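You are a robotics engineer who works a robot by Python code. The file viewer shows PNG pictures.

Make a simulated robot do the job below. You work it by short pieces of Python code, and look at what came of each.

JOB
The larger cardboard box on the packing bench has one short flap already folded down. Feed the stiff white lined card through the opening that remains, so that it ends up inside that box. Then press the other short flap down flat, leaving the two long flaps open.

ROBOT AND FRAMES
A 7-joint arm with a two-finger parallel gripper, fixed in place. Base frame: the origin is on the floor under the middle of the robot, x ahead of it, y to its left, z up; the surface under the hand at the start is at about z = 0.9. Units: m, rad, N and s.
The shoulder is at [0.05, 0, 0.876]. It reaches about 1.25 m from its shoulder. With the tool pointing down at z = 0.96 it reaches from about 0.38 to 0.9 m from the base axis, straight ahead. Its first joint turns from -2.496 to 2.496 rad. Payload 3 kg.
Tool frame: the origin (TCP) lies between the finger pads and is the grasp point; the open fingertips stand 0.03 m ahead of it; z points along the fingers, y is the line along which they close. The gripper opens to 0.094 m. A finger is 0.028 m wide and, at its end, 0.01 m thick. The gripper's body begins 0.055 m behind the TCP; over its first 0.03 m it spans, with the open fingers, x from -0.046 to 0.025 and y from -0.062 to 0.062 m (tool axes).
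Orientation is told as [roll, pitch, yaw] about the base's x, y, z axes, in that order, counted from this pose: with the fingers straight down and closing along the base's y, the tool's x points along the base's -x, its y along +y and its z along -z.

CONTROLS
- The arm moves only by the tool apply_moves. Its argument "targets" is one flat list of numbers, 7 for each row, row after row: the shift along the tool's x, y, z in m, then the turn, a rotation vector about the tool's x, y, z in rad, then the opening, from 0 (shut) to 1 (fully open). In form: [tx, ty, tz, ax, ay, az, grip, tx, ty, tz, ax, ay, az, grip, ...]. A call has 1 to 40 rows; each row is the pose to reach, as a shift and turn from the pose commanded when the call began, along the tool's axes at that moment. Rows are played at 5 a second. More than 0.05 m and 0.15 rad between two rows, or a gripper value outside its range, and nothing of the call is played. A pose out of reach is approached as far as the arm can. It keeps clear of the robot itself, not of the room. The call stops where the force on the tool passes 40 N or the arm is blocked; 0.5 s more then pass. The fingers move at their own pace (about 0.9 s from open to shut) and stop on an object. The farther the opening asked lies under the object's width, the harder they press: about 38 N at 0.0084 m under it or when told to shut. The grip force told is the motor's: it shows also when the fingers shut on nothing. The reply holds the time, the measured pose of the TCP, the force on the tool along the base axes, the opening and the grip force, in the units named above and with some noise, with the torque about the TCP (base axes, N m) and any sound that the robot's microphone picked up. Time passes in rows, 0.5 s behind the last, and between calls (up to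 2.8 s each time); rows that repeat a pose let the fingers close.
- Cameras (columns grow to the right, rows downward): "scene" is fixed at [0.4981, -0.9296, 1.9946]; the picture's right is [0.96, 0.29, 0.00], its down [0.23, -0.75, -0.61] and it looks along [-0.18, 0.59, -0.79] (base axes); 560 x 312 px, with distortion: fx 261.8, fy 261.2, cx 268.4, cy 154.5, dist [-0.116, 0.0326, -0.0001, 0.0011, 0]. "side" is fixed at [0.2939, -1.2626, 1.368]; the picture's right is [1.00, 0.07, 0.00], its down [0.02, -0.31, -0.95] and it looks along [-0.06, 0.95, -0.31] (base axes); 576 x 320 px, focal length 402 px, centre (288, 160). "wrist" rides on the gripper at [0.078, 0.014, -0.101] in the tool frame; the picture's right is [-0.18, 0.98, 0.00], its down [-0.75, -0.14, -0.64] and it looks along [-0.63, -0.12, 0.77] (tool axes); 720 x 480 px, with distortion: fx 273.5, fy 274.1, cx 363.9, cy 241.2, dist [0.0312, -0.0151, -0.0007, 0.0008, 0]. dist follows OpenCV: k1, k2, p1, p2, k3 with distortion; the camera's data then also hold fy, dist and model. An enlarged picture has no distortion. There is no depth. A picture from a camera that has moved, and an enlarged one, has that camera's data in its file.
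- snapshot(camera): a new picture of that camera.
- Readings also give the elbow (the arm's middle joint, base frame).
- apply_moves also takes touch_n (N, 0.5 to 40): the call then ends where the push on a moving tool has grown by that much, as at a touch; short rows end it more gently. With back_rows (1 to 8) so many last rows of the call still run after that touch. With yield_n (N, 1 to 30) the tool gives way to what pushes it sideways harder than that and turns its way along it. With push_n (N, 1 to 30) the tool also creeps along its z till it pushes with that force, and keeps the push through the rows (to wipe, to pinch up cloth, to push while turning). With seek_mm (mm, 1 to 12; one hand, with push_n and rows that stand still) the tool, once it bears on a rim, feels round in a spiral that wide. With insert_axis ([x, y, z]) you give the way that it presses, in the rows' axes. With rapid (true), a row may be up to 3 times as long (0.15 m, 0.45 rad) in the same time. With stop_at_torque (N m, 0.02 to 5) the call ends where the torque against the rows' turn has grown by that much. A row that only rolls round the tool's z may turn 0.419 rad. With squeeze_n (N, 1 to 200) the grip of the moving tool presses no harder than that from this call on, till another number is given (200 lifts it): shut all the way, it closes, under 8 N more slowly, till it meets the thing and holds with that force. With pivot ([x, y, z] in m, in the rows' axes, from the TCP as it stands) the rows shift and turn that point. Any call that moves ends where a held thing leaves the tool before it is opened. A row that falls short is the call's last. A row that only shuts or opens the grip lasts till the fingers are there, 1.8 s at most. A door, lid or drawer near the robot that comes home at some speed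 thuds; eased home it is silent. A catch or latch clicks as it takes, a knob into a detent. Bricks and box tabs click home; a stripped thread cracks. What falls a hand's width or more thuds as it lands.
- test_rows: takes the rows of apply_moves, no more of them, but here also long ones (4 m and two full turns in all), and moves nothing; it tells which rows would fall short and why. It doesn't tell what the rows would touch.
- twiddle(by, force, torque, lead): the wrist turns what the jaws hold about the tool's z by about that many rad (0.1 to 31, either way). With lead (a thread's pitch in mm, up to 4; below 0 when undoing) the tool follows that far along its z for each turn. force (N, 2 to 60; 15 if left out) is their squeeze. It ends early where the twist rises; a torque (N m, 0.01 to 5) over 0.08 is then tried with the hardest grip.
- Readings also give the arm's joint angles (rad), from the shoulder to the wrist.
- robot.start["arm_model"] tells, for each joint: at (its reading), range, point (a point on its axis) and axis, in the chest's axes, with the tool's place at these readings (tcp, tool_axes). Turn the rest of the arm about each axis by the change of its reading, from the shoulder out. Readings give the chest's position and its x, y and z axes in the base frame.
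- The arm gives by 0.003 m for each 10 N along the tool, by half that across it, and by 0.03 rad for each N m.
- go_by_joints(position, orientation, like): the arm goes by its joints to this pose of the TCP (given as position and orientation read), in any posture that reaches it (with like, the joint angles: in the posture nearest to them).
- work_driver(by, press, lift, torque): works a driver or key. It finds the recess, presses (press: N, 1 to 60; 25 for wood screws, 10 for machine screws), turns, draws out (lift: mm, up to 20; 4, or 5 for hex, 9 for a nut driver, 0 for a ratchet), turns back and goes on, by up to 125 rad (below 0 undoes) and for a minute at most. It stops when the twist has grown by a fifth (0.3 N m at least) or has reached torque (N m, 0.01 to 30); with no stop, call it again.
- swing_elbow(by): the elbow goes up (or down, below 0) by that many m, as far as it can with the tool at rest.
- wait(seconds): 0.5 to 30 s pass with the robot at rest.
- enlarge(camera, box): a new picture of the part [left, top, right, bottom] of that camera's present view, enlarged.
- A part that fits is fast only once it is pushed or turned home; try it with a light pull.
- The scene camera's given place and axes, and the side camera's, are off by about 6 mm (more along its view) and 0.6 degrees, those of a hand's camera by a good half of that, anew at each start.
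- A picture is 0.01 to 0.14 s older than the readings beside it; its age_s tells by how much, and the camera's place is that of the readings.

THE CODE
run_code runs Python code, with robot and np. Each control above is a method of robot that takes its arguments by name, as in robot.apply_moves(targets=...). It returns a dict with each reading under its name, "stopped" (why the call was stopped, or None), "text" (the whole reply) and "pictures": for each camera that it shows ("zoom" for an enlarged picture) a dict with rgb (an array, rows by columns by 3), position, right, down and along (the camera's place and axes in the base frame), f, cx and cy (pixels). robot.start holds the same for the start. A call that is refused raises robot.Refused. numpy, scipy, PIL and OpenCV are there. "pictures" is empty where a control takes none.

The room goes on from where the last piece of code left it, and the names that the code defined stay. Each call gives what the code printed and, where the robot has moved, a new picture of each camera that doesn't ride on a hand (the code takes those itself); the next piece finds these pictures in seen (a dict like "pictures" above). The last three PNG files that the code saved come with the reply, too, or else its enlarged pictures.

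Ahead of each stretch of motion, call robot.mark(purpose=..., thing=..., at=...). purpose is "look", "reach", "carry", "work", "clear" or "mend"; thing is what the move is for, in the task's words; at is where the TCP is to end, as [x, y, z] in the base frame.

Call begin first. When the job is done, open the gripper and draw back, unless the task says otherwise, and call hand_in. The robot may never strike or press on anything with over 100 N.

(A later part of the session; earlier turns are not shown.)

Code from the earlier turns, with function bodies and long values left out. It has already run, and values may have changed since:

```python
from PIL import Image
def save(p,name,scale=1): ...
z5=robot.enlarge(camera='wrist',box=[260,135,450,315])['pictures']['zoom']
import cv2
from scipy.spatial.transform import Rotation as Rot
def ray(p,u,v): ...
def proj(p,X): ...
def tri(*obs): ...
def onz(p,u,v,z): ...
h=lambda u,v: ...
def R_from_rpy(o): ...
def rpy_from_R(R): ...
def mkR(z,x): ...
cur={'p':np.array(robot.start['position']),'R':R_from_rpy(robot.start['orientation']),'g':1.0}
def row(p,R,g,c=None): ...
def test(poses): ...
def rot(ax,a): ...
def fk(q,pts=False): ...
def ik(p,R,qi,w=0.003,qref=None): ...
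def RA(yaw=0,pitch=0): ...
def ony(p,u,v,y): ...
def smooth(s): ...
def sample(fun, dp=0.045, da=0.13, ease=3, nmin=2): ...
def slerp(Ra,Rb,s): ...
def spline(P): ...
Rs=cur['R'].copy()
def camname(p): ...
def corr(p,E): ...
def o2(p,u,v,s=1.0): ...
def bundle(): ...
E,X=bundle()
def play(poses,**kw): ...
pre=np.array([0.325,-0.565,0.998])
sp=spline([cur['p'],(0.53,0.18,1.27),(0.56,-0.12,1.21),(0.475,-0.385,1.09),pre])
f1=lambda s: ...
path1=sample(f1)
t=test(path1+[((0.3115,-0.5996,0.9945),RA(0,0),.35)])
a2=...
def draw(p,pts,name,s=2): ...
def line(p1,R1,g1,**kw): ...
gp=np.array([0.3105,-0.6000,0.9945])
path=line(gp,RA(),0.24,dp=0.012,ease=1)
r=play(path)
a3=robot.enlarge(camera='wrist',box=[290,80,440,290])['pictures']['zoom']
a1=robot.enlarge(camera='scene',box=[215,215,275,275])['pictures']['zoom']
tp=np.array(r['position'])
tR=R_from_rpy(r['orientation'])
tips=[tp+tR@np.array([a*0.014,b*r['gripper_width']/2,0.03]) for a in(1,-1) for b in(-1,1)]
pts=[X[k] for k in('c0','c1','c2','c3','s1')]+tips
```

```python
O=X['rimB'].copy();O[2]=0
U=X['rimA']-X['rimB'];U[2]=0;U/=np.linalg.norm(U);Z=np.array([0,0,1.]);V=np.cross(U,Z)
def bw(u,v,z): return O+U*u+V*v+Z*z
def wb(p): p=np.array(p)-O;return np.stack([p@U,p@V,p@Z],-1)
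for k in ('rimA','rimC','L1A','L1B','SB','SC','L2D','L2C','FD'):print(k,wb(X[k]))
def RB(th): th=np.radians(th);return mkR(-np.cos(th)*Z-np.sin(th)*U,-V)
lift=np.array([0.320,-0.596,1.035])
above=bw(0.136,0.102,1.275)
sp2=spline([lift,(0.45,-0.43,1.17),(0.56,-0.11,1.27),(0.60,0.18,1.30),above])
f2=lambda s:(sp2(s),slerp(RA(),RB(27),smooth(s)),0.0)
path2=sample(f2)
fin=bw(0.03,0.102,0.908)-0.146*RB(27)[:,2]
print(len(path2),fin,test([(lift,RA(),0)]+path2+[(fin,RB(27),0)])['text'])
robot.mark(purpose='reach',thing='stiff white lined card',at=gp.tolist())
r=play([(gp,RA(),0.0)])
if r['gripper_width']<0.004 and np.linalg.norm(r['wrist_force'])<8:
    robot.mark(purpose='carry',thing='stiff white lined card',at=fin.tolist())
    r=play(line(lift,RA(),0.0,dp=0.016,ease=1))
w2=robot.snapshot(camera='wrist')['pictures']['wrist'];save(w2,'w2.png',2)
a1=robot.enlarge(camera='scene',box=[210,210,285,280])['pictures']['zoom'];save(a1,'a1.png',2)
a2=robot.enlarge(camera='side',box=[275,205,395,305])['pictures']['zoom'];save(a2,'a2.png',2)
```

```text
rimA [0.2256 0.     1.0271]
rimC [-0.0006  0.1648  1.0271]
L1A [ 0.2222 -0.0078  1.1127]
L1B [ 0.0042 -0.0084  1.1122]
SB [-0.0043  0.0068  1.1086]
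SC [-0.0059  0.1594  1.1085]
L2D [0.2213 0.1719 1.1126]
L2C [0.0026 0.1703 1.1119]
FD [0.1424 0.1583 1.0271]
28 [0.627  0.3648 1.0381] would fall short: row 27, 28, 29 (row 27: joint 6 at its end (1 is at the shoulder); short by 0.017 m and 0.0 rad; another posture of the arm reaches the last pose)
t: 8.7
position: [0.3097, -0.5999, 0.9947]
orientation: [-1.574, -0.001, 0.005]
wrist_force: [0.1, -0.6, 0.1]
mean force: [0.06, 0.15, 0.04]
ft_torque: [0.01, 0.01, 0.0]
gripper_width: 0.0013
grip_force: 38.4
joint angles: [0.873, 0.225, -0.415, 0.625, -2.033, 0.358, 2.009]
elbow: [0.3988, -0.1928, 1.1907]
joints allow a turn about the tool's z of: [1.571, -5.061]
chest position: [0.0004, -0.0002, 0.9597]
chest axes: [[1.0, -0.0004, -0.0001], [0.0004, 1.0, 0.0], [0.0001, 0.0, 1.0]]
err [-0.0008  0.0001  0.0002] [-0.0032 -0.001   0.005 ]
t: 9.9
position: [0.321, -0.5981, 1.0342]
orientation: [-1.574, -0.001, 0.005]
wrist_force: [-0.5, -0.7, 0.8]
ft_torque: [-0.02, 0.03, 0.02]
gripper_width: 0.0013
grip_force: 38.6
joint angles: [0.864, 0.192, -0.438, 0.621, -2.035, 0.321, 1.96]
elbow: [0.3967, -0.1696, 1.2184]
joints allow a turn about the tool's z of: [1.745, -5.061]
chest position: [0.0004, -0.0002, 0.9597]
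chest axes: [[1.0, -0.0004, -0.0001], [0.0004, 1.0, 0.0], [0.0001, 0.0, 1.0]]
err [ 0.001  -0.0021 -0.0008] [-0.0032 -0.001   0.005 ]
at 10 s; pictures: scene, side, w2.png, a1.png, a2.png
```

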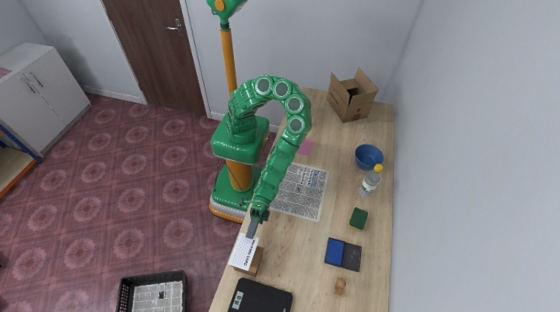

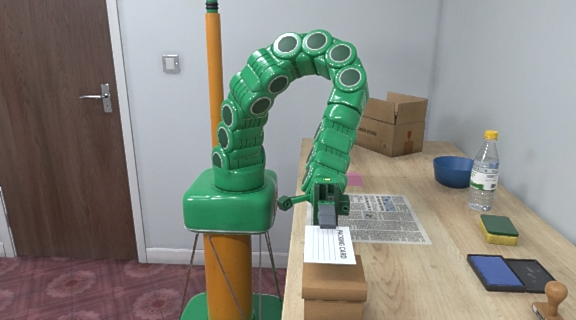

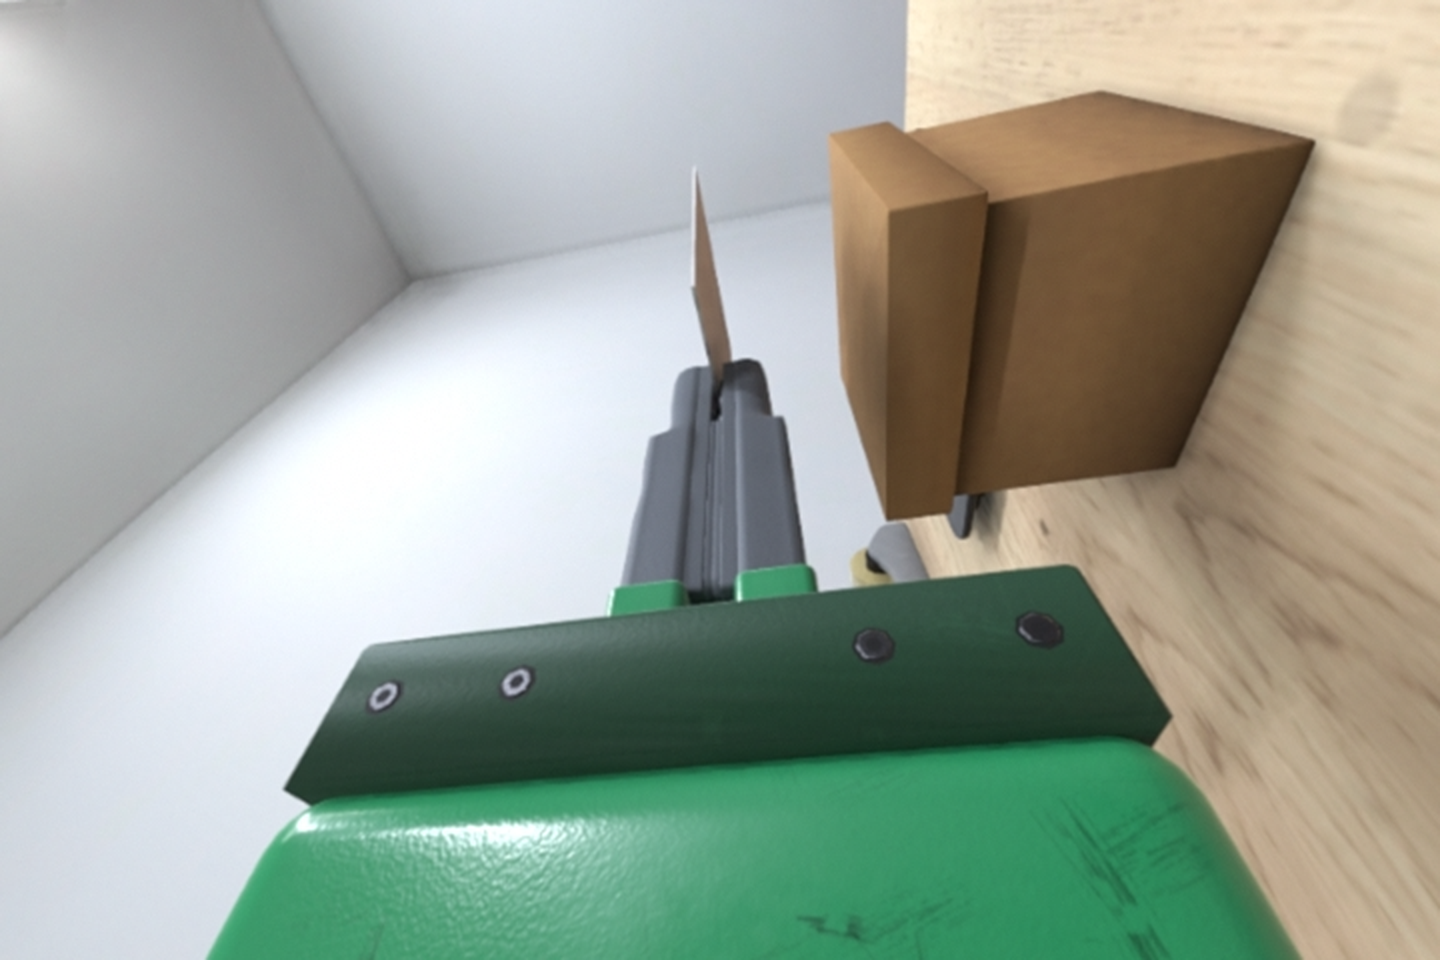

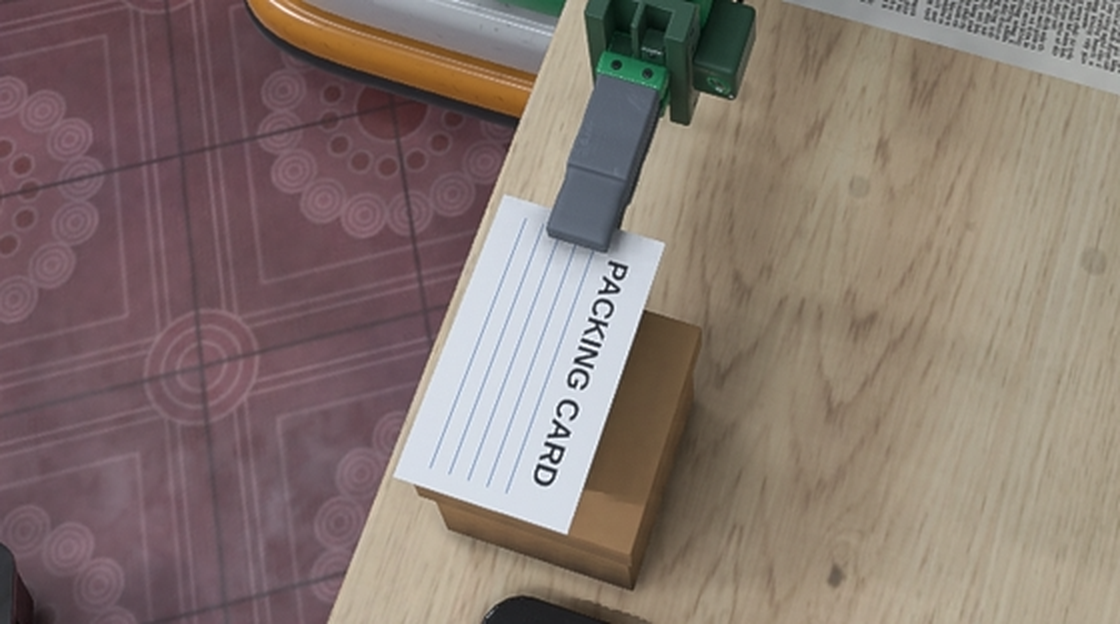

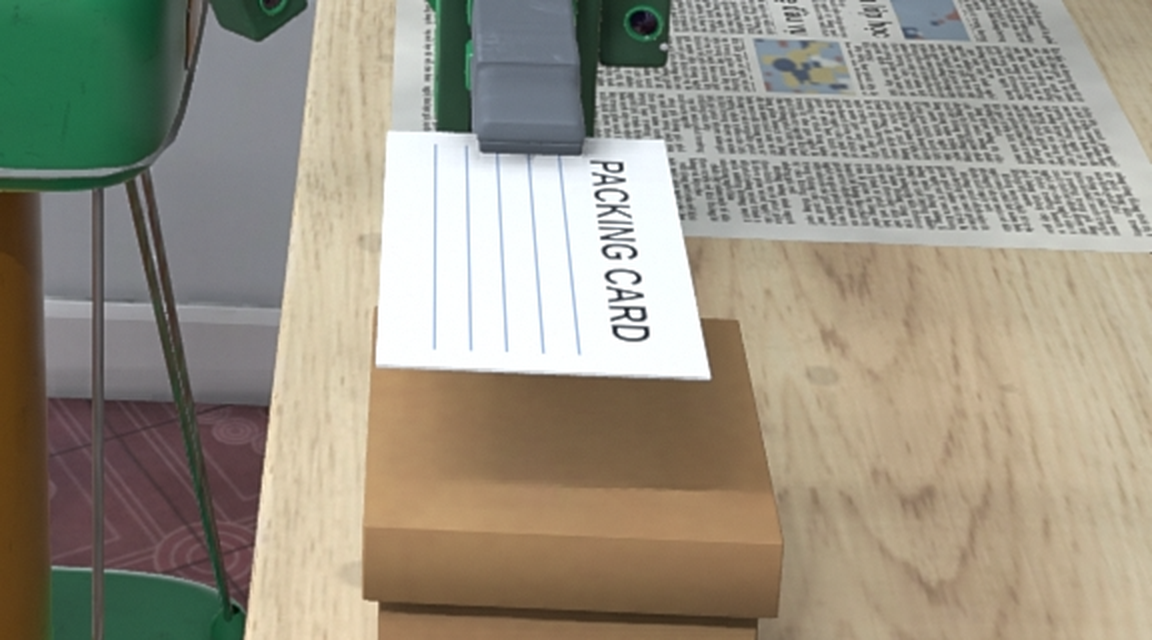

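```python
qn=np.array(r['joint angles'])
def RB2(th,lean=0): return Rot.from_rotvec(-U*np.radians(lean)).as_matrix()@RB(th)
print(wb(O+RB2(27,10)[:,2]))
def carry(th,lean,ue,ze):
    Ra=RB2(th,lean);above=bw(ue,0.102,ze)-0.146*Ra[:,2]
    sp2=spline([lift,(0.44,-0.43,1.16),(0.535,-0.11,1.25),(0.575,0.18,1.275),above])
    f2=lambda s:(sp2(s),slerp(RA(),Ra,smooth(s)),0.0)
    return sample(f2),above,Ra
for th,lean,ue,ze in [(27,0,0.07,1.13),(27,6,0.07,1.13),(27,12,0.07,1.13),(35,6,0.07,1.13)]:
    path2,above,Ra=carry(th,lean,ue,ze)
    down=[(above+(fin-above)*s,slerp(Ra,RB(27),min(1,s*2)),0) for s in np.linspace(0.1,1,10)]
    print(th,lean,above,len(path2),test(path2+down)['text'])
    q=qn.copy()
    for i,(p,R,g) in enumerate(path2+down):
        q,e1,e2=ik(p,R,q,w=0.002)
        if lean==6 and th==27: print(wb(p+0.146*R[:,2]),q,round(e1,4),np.linalg.norm(fk(q,True)[2]-[0.757,-0.21,1.11],axis=1).min().round(3))
```

```text
[-0.454   0.1547 -0.8775]
27 0 [0.6043 0.3977 1.2601] 28 would fall short: row 27, 28 (row 27: joint 6 at its end (1 is at the shoulder); short by 0.006 m and 0.0 rad; another posture of the arm reaches the last pose)
27 6 [0.5931 0.39   1.2594] 28 every row is in reach
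[-0.6371 -0.7713  1.0411] [ 0.8395  0.1855 -0.4352  0.6229 -2.015   0.3143  1.9386] 0.0 0.382
[-0.6324 -0.7536  1.053 ] [ 0.7954  0.1745 -0.432   0.6243 -1.9821  0.3034  1.8959] 0.0 0.386
[-0.6254 -0.7268  1.0701] [ 0.7328  0.1572 -0.4275  0.6248 -1.9308  0.2862  1.8207] 0.0 0.386
[-0.6155 -0.6905  1.0912] [ 0.6549  0.1333 -0.4207  0.6227 -1.8533  0.2629  1.6966] 0.0 0.382
[-0.6044 -0.6534  1.1102] [ 0.5818  0.1092 -0.4103  0.6175 -1.7584  0.2418  1.5409] 0.0 0.369
[-0.5914 -0.6155  1.1266] [ 0.5108  0.0857 -0.3911  0.6098 -1.6429  0.2275  1.3508] 0.0 0.355
[-0.5756 -0.5772  1.1402] [ 0.4382  0.0637 -0.3587  0.6002 -1.5155  0.2249  1.1365] 0.0 0.341
[-0.5566 -0.5385  1.1505] [ 0.3612  0.0443 -0.3165  0.5895 -1.3903  0.2342  0.9229] 0.0 0.33
[-0.5345 -0.4998  1.1579] [ 0.2806  0.0279 -0.272   0.5774 -1.2753  0.2521  0.7292] 0.0 0.322
[-0.5097 -0.4613  1.1628] [ 0.1981  0.015  -0.2309  0.5638 -1.1716  0.2752  0.5636] 0.0 0.306
[-0.4824 -0.4231  1.1656] [ 0.1155  0.0055 -0.1958  0.5484 -1.0776  0.301   0.4264] 0.0 0.287
[-0.453  -0.3853  1.1669] [ 0.0346 -0.0004 -0.167   0.5314 -0.9919  0.3278  0.315 ] 0.0 0.275
[-0.4218 -0.3477  1.1669] [-0.0431 -0.0031 -0.1442  0.5127 -0.9128  0.3545  0.2259] 0.0 0.27
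[-0.3889 -0.3106  1.1663] [-0.1167 -0.0026 -0.1261  0.4926 -0.8399  0.3805  0.1556] 0.0 0.272
[-0.3547 -0.2738  1.1652] [-0.1852  0.0008 -0.1117  0.4711 -0.7724  0.4054  0.1008] 0.0 0.282
[-0.3194 -0.2373  1.1641] [-0.2486  0.0068 -0.1002  0.4485 -0.7096  0.4289  0.0588] 0.0 0.297
[-0.2831 -0.2013  1.1629] [-0.307   0.0152 -0.091   0.4249 -0.6513  0.4508  0.0283] 0.0 0.319
[-0.2459 -0.1658  1.1614] [-0.3609  0.0258 -0.0839  0.4008 -0.5971  0.471   0.0082] 0.0 0.344
[-0.2081 -0.131   1.1598] [-0.4108  0.0385 -0.0787  0.3763 -0.5469  0.4896 -0.0026] 0.0 0.373
[-0.1698 -0.0969  1.1576] [-0.4571  0.0531 -0.0751  0.3516 -0.5009  0.5065 -0.005 ] 0.0 0.404
[-0.1315 -0.0636  1.1549] [-0.5003  0.0697 -0.0731  0.3266 -0.4594  0.5222  0.0001] 0.0 0.438
[-0.0932 -0.0313  1.1514] [-0.5407  0.0882 -0.0728  0.3012 -0.4228  0.537   0.0117] 0.0 0.472
[-0.0554  0.      1.1472] [-0.5785  0.1088 -0.0739  0.2746 -0.3922  0.5518  0.0288] 0.0 0.508
[-0.0183  0.0304  1.1423] [-0.6143  0.1321 -0.0763  0.2457 -0.3692  0.568   0.0497] 0.0 0.545
[0.0179 0.0597 1.1373] [-0.6489  0.1589 -0.0794  0.2127 -0.3564  0.5876  0.0725] 0.0 0.582
[0.0443 0.0811 1.1336] [-0.6749  0.182  -0.0818  0.1839 -0.3555  0.6059  0.089 ] 0.0 0.611
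[0.0615 0.0951 1.1312] [-0.6929  0.1993 -0.0831  0.1618 -0.3606  0.6205  0.0986] 0.0 0.63
[0.07  0.102 1.13 ] [-0.7021  0.2087 -0.0837  0.1496 -0.3652  0.6288  0.1025] 0.0 0.64
[0.066  0.1006 1.1076] [-0.6956  0.2087 -0.0843  0.1656 -0.355   0.6141  0.1124] 0.0 0.632
[0.062  0.0993 1.0853] [-0.6894  0.2101 -0.0848  0.1798 -0.3469  0.6005  0.1207] 0.0 0.624
[0.058  0.0979 1.063 ] [-0.6835  0.2126 -0.0853  0.1923 -0.3404  0.5879  0.1278] 0.0 0.618
[0.054  0.0966 1.0408] [-0.6779  0.2162 -0.0856  0.2034 -0.3354  0.5761  0.1339] 0.0 0.612
[0.05   0.0952 1.0186] [-0.6723  0.2208 -0.0859  0.2131 -0.3316  0.5651  0.1391] 0.0 0.607
[0.046  0.0966 0.9965] [-0.6655  0.2216 -0.088   0.2288 -0.3268  0.5439  0.157 ] 0.0 0.602
[0.042  0.0979 0.9744] [-0.6589  0.2235 -0.0902  0.2429 -0.3236  0.5237  0.1741] 0.0 0.599
[0.038  0.0993 0.9523] [-0.6523  0.2264 -0.0924  0.2557 -0.3219  0.5042  0.1907] 0.0 0.596
[0.034  0.1006 0.9301] [-0.6456  0.2303 -0.0947  0.2672 -0.3215  0.4856  0.207 ] 0.0 0.595
[0.03  0.102 0.908] [-0.6389  0.235  -0.0972  0.2775 -0.3222  0.4676  0.2231] 0.0 0.594
27 12 [0.582  0.3824 1.2572] 28 every row is in reach
35 6 [0.584  0.405  1.2489] 28 every row is in reach
at 10 s; pictures: scene, side
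```

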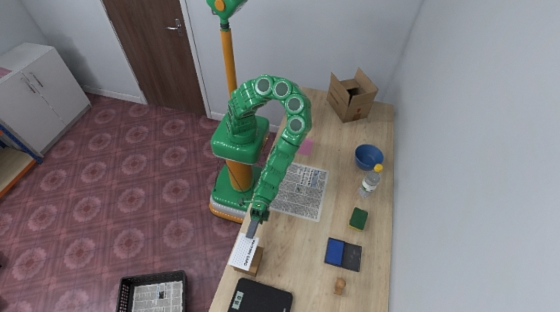

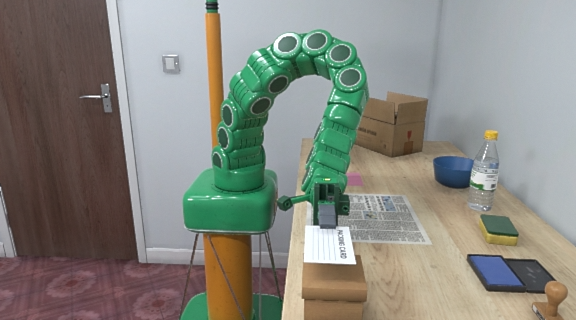

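```python
path2,above,Ra=carry(27,6,0.07,1.13)
robot.mark(purpose='carry',thing='stiff white lined card',at=fin.tolist())
r=play(path2)
w3=robot.snapshot(camera='wrist')['pictures']['wrist']
a1=robot.enlarge(camera='scene',box=[310,20,400,130])['pictures']['zoom']
a2=robot.enlarge(camera='side',box=[335,20,450,165])['pictures']['zoom']
def cardpts(r):
    tp=np.array(r['position']);tR=R_from_rpy(r['orientation'])
    return [tp+tR@np.array([a*0.038-0.001,0,b]) for a in(1,-1) for b in(0.019,0.146)]
bp=[X[k] for k in ('botA','botB','botC','rimA','rimB','rimC','L1A','L1B','SB','SC','L2D','L2C','FD')]
for p,n in((w3,'w3.png'),(a1,'a1.png'),(a2,'a2.png')):draw(p,bp+cardpts(r),n)
```

```text
t: 15.9
position: [0.5898, 0.3909, 1.2594]
orientation: [-0.475, -0.105, 0.607]
wrist_force: [-0.4, -0.8, -0.3]
ft_torque: [0.01, 0.03, 0.02]
gripper_width: 0.0013
grip_force: 37.8
joint angles: [-0.908, 0.208, 0.028, 0.155, -0.56, 0.627, 0.117]
elbow: [0.3054, 0.2919, 1.461]
joints allow a turn about the tool's z of: [2.793, -2.967]
chest position: [0.0004, -0.0001, 0.9597]
chest axes: [[1.0, -0.0004, -0.0001], [0.0004, 1.0, -0.0001], [0.0001, 0.0001, 1.0]]
err [-0.0033  0.0009  0.    ] [-0.0029 -0.0024  0.0016]
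at 16 s; pictures: scene, side, w3.png, a1.png, a2.png
```

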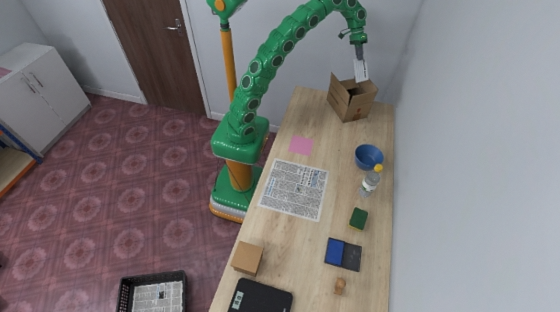

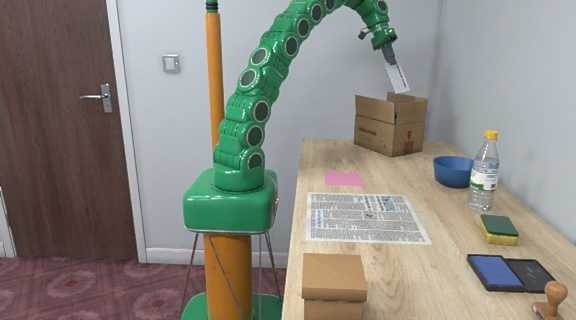

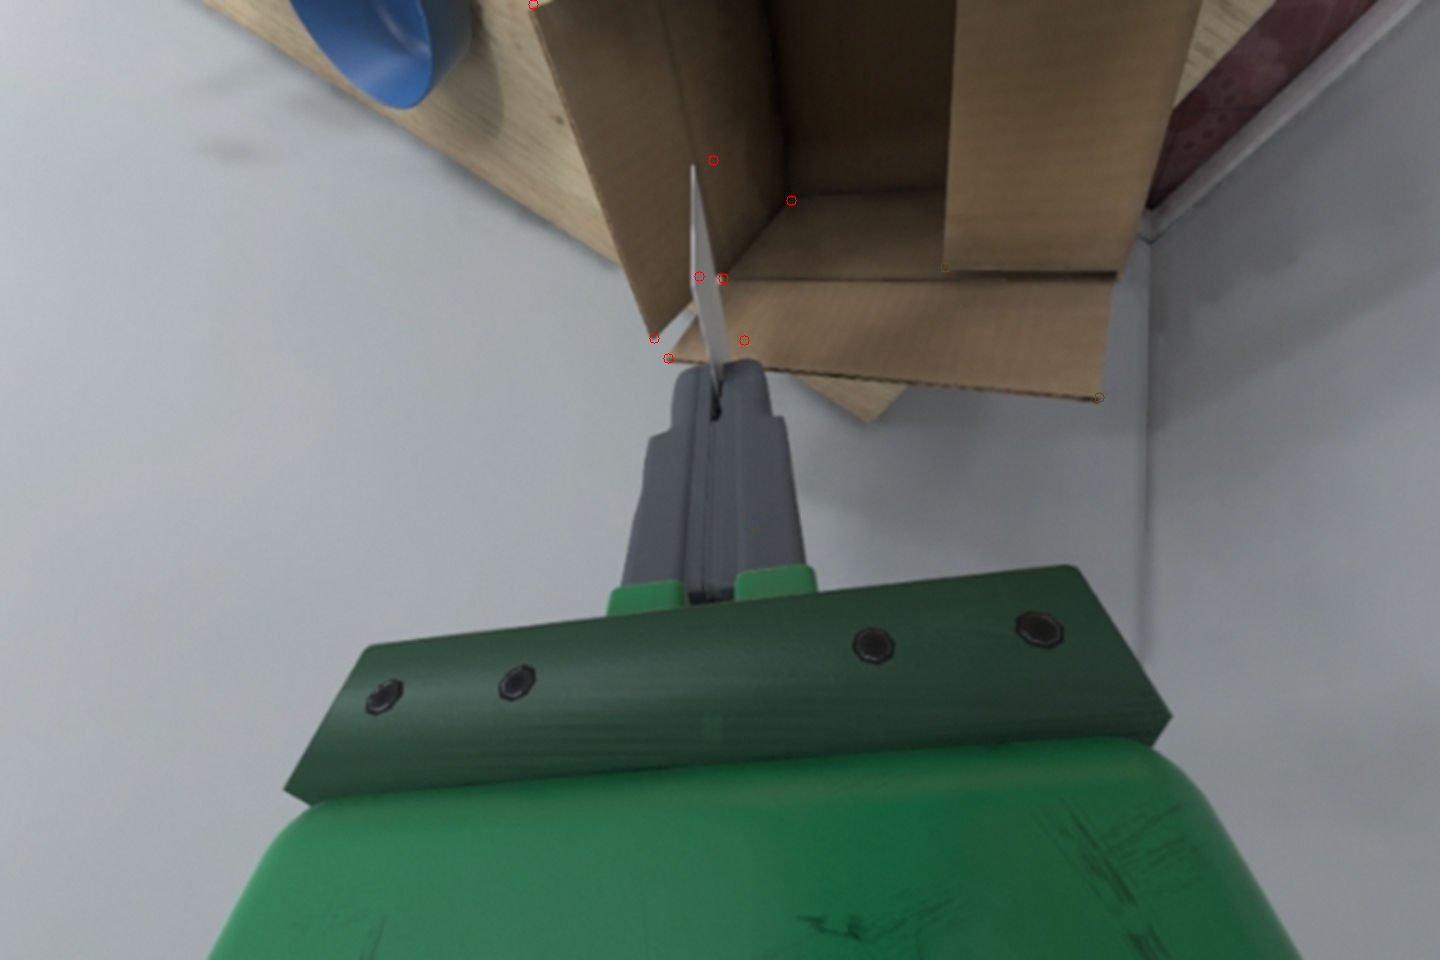

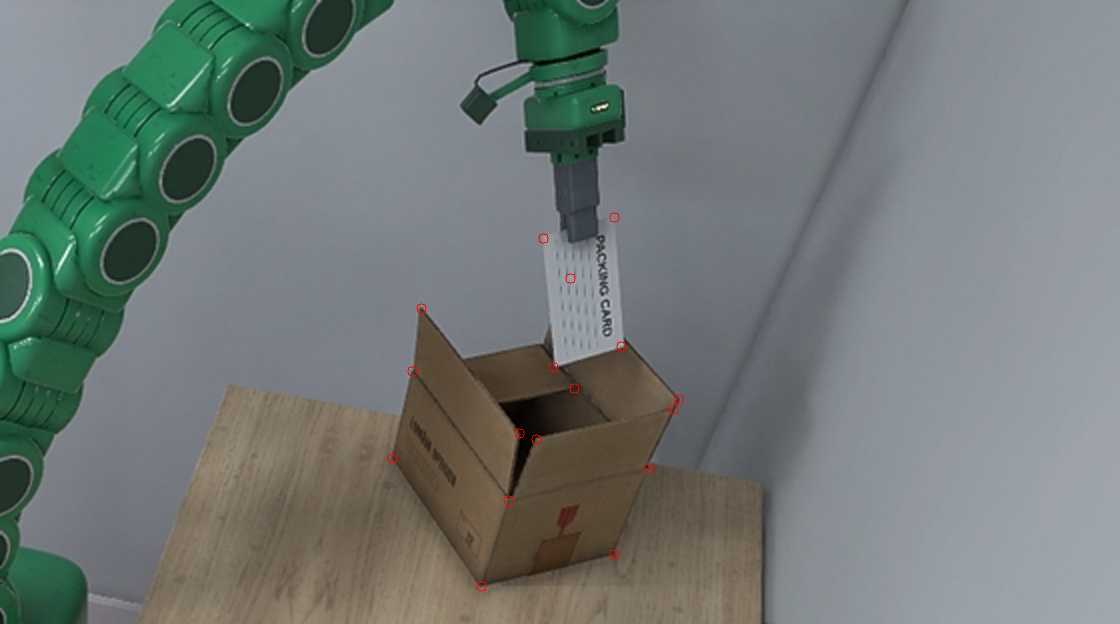

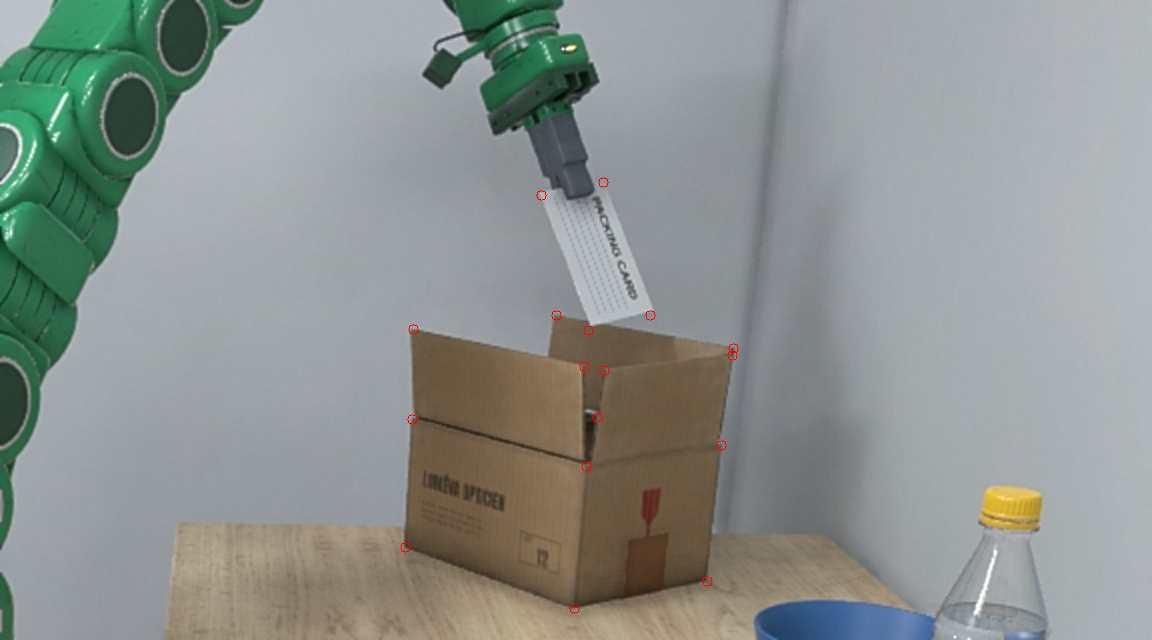

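```python
print('floor corner',wb(tri((corr(w3,E),*h(792,196)),(corr(z5,E),*h(614,676)))[0]))
tp=np.array(r['position']);tR=R_from_rpy(r['orientation'])
e1_=tri((corr(w3,E),*h(693,164)),(corr(a1,E),*h(557,366)),(corr(a2,E),*h(592,325)))
print('card corner tool',tR.T@(e1_[0]-tp),e1_[1])
def boxpts(lo,hi,n=7):
    return np.array(np.meshgrid(*[np.linspace(a,b,n) for a,b in zip(lo,hi)])).reshape(3,-1).T
Mc=np.array([[-0.18,0.98,0],[-0.75,-0.14,-0.64],[-0.63,-0.12,0.77]]).T
def hand(w):
    return {'cam':boxpts((-.014,-.014,-.028),(.014,.014,0.002))@Mc.T+[0.078,0.014,-0.101],
      'body':boxpts((-.048,-.055,-.11),(.026,.055,-.055)),
      'fing':np.r_[boxpts((-.015,-.017-w/2,-.055),(.015,.017+w/2,.003)),boxpts((-.015,-.011-w/2,0),(.015,.011+w/2,.03))]}
def quad(a,b,c,d,n=40):
    s=np.linspace(0,1,n)[:,None,None];t=np.linspace(0,1,n)[None,:,None]
    return ((a*(1-s)+b*s)*(1-t)+(d*(1-s)+c*s)*t).reshape(-1,3)
from scipy.spatial import cKDTree
OB={'L1':cKDTree(quad(bw(0,.003,1.027),bw(.225,.003,1.027),bw(.225,-.006,1.113),bw(0,-.006,1.113))),
    'L2':cKDTree(quad(bw(0,.162,1.027),bw(.225,.162,1.027),bw(.225,.169,1.113),bw(0,.169,1.113))),
    'F':cKDTree(quad(bw(.142,0,1.028),bw(.225,0,1.028),bw(.225,.165,1.028),bw(.142,.165,1.028))),
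    'S':cKDTree(quad(bw(0.002,0,1.027),bw(.002,.165,1.027),bw(-.004,.165,1.109),bw(-.004,0,1.109)))}
def clear(poses):
    out={}
    for p,R,g in poses:
        for a,Hh in hand(g*0.094).items():
            W=Hh@R.T+p
            for b,T in OB.items():
                out[a+'-'+b]=min(out.get(a+'-'+b,9),round(float(T.query(W)[0].min()),4))
    return {k:v for k,v in out.items() if v<0.04}
for th,v in((27,.102),(25,.104),(23,.104),(23,.107),(20,.104)):
    fin=bw(0.034,v,0.906)-0.146*RB(th)[:,2]
    print(th,v,wb(fin),clear([(fin,RB(th),0.25)]))
```

```text
floor corner [0.0019 0.1611 0.9044]
card corner tool [ 0.0373 -0.0077  0.1436] [0.0001, 0.0005, 0.0005]
27 0.102 [0.1003 0.102  1.0361] {'cam-L1': 0.0097, 'body-L2': 0.0147, 'body-F': 0.0321, 'fing-F': 0.0129}
25 0.104 [0.0957 0.104  1.0383] {'cam-L1': 0.0147, 'body-L2': 0.0131, 'body-F': 0.0369, 'fing-F': 0.0179}
23 0.104 [0.091  0.104  1.0404] {'cam-L1': 0.0178, 'body-L2': 0.0135, 'fing-F': 0.0231}
23 0.107 [0.091  0.107  1.0404] {'cam-L1': 0.02, 'body-L2': 0.0106, 'fing-F': 0.0231}
20 0.104 [0.0839 0.104  1.0432] {'cam-L1': 0.0222, 'body-L2': 0.014, 'fing-F': 0.031}
at 16 s; pictures: none, as the robot has not moved
```

```python
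Rf=RB(24);ce=np.array([0,-0.0077,0.1436])
fin=bw(0.028,0.104,0.9070)-Rf@ce
p0=cur['p'].copy();R_0=cur['R'].copy()
e0=p0+R_0@ce;e1=fin+Rf@ce
def f3(s):
    R=slerp(R_0,Rf,smooth(s/0.7));return (e0+(e1-e0)*s-R@ce,R,0.0)
path3=sample(f3,dp=0.026,ease=3)
t=test(path3);print(wb(fin),len(path3),clear(path3),t['text'])
if 'every row' in t['text']:
    robot.mark(purpose='carry',thing='stiff white lined card',at=fin.tolist())
    r=play(path3)
    w4=robot.snapshot(camera='wrist')['pictures']['wrist']
    a1=robot.enlarge(camera='scene',box=[310,50,400,130])['pictures']['zoom']
    a2=robot.enlarge(camera='side',box=[335,65,450,165])['pictures']['zoom']
    for p,n in((w4,'w4.png'),(a1,'a1.png'),(a2,'a2.png')):draw(p,bp,n)
    print(wb(np.array(r['position'])+R_from_rpy(r['orientation'])@ce))
```

```text
[0.0934 0.104  1.0351] 12 {'cam-L1': 0.0132, 'body-L2': 0.0129, 'body-F': 0.0349, 'fing-F': 0.0304} every row is in reach
t: 18.7
position: [0.6324, 0.3653, 1.0372]
orientation: [-0.42, 0.0, 0.607]
wrist_force: [0.0, 0.1, -0.4]
ft_torque: [0.03, 0.0, -0.01]
gripper_width: 0.0013
grip_force: 38.5
joint angles: [-0.89, 0.234, 0.119, 0.274, -0.604, 0.475, 0.255]
elbow: [0.3848, 0.2901, 1.3708]
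joints allow a turn about the tool's z of: [2.793, -3.142]
chest position: [0.0005, -0.0001, 0.9597]
chest axes: [[1.0, -0.0004, -0.0001], [0.0004, 1.0, -0.0001], [0.0001, 0.0001, 1.0]]
err [0.0021 0.0017 0.0021] [-0.0009 -0.0006  0.002 ]
[0.028  0.1068 0.9092]
at 19 s; pictures: scene, side, w4.png, a1.png, a2.png
```

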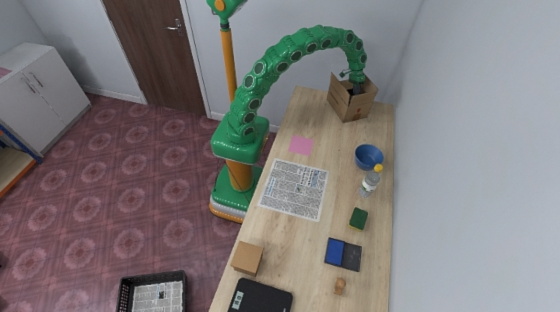

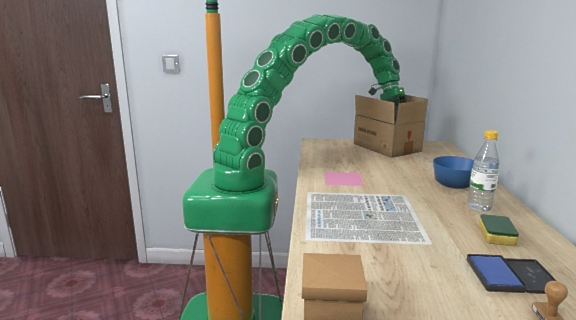

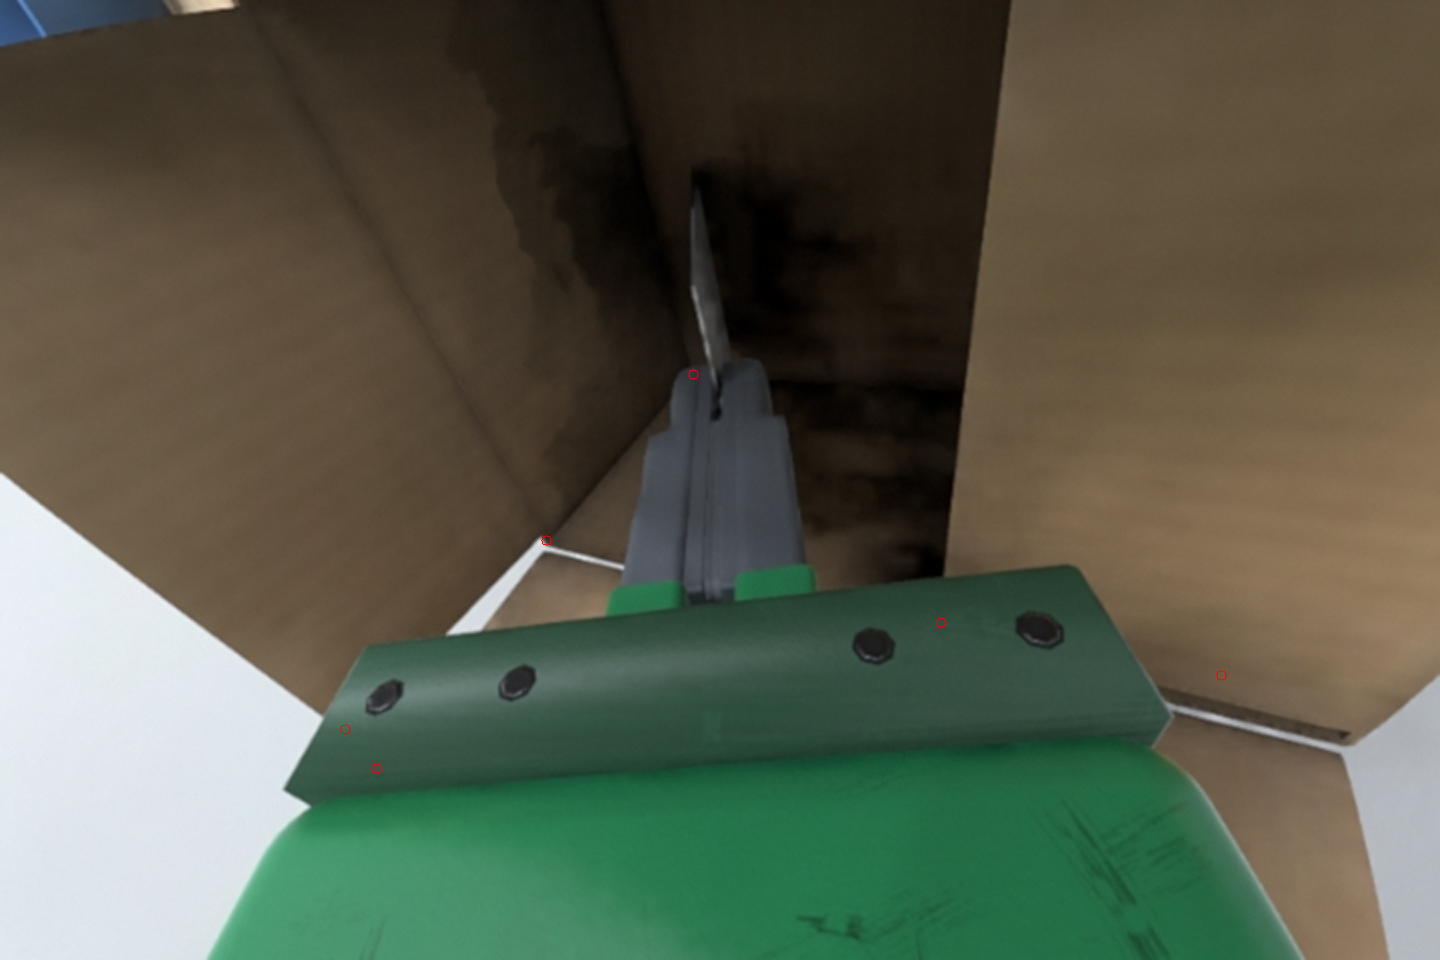

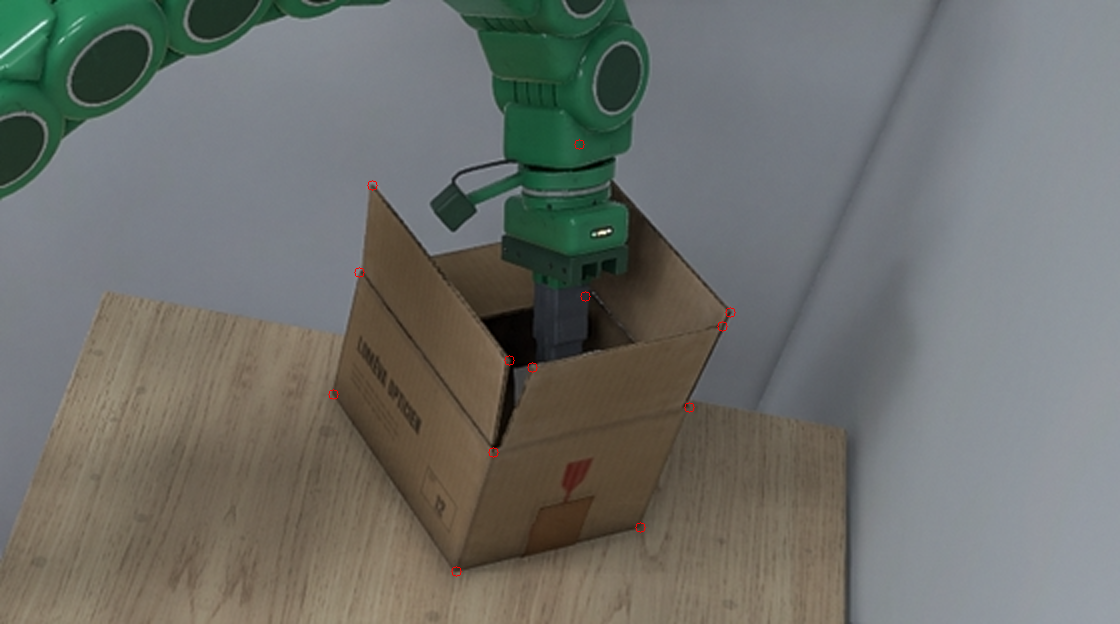

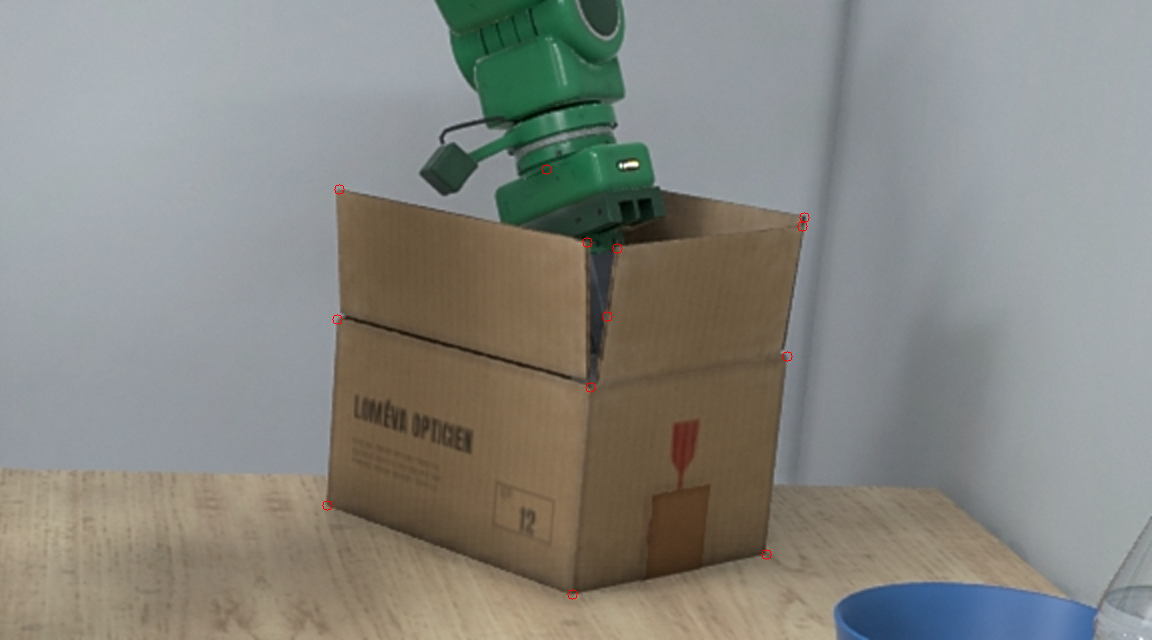

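```python
rel=fin-0.003*Z
apex=bw(0.045,0.097,1.165)
sp4=spline([rel,bw(0.088,0.102,1.105),apex])
f4=lambda s:(sp4(s),slerp(Rf,RB(6),smooth(s)),0.2)
path4=[(rel,Rf,0.0),(rel,Rf,0.2)]+sample(f4,dp=0.025,ease=2)
t=test(path4);print(len(path4),clear(path4),t['text'])
if 'every row' in t['text']:
    robot.mark(purpose='clear',thing='stiff white lined card',at=apex.tolist())
    r=play(path4)
    w5=robot.snapshot(camera='wrist')['pictures']['wrist']
    a1=robot.enlarge(camera='scene',box=[310,50,400,130])['pictures']['zoom']
    a2=robot.enlarge(camera='side',box=[335,65,450,165])['pictures']['zoom']
    for p,n in((w5,'w5.png'),(a1,'a1.png'),(a2,'a2.png')):draw(p,bp,n)
```

```text
10 {'cam-L1': 0.0113, 'body-L2': 0.0127, 'body-F': 0.0319, 'fing-F': 0.0196, 'fing-S': 0.0381} every row is in reach
t: 21.5
position: [0.651, 0.3223, 1.1674]
orientation: [-0.105, -0.004, 0.611]
wrist_force: [0.0, 0.2, 0.2]
ft_torque: [-0.03, -0.02, 0.03]
gripper_width: 0.0188
grip_force: 0.0
joint angles: [-0.908, 0.215, 0.218, 0.161, -0.461, 0.593, -0.08]
elbow: [0.4033, 0.207, 1.4263]
joints allow a turn about the tool's z of: [3.316, -2.793]
chest position: [0.0005, -0.0001, 0.9597]
chest axes: [[1.0, -0.0004, -0.0001], [0.0004, 1.0, -0.0001], [0.0001, 0.0001, 1.0]]
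err [-0.0011  0.0025  0.0024] [ 0.0021 -0.0034  0.006 ]
at 22 s; pictures: scene, side, w5.png, a1.png, a2.png
```

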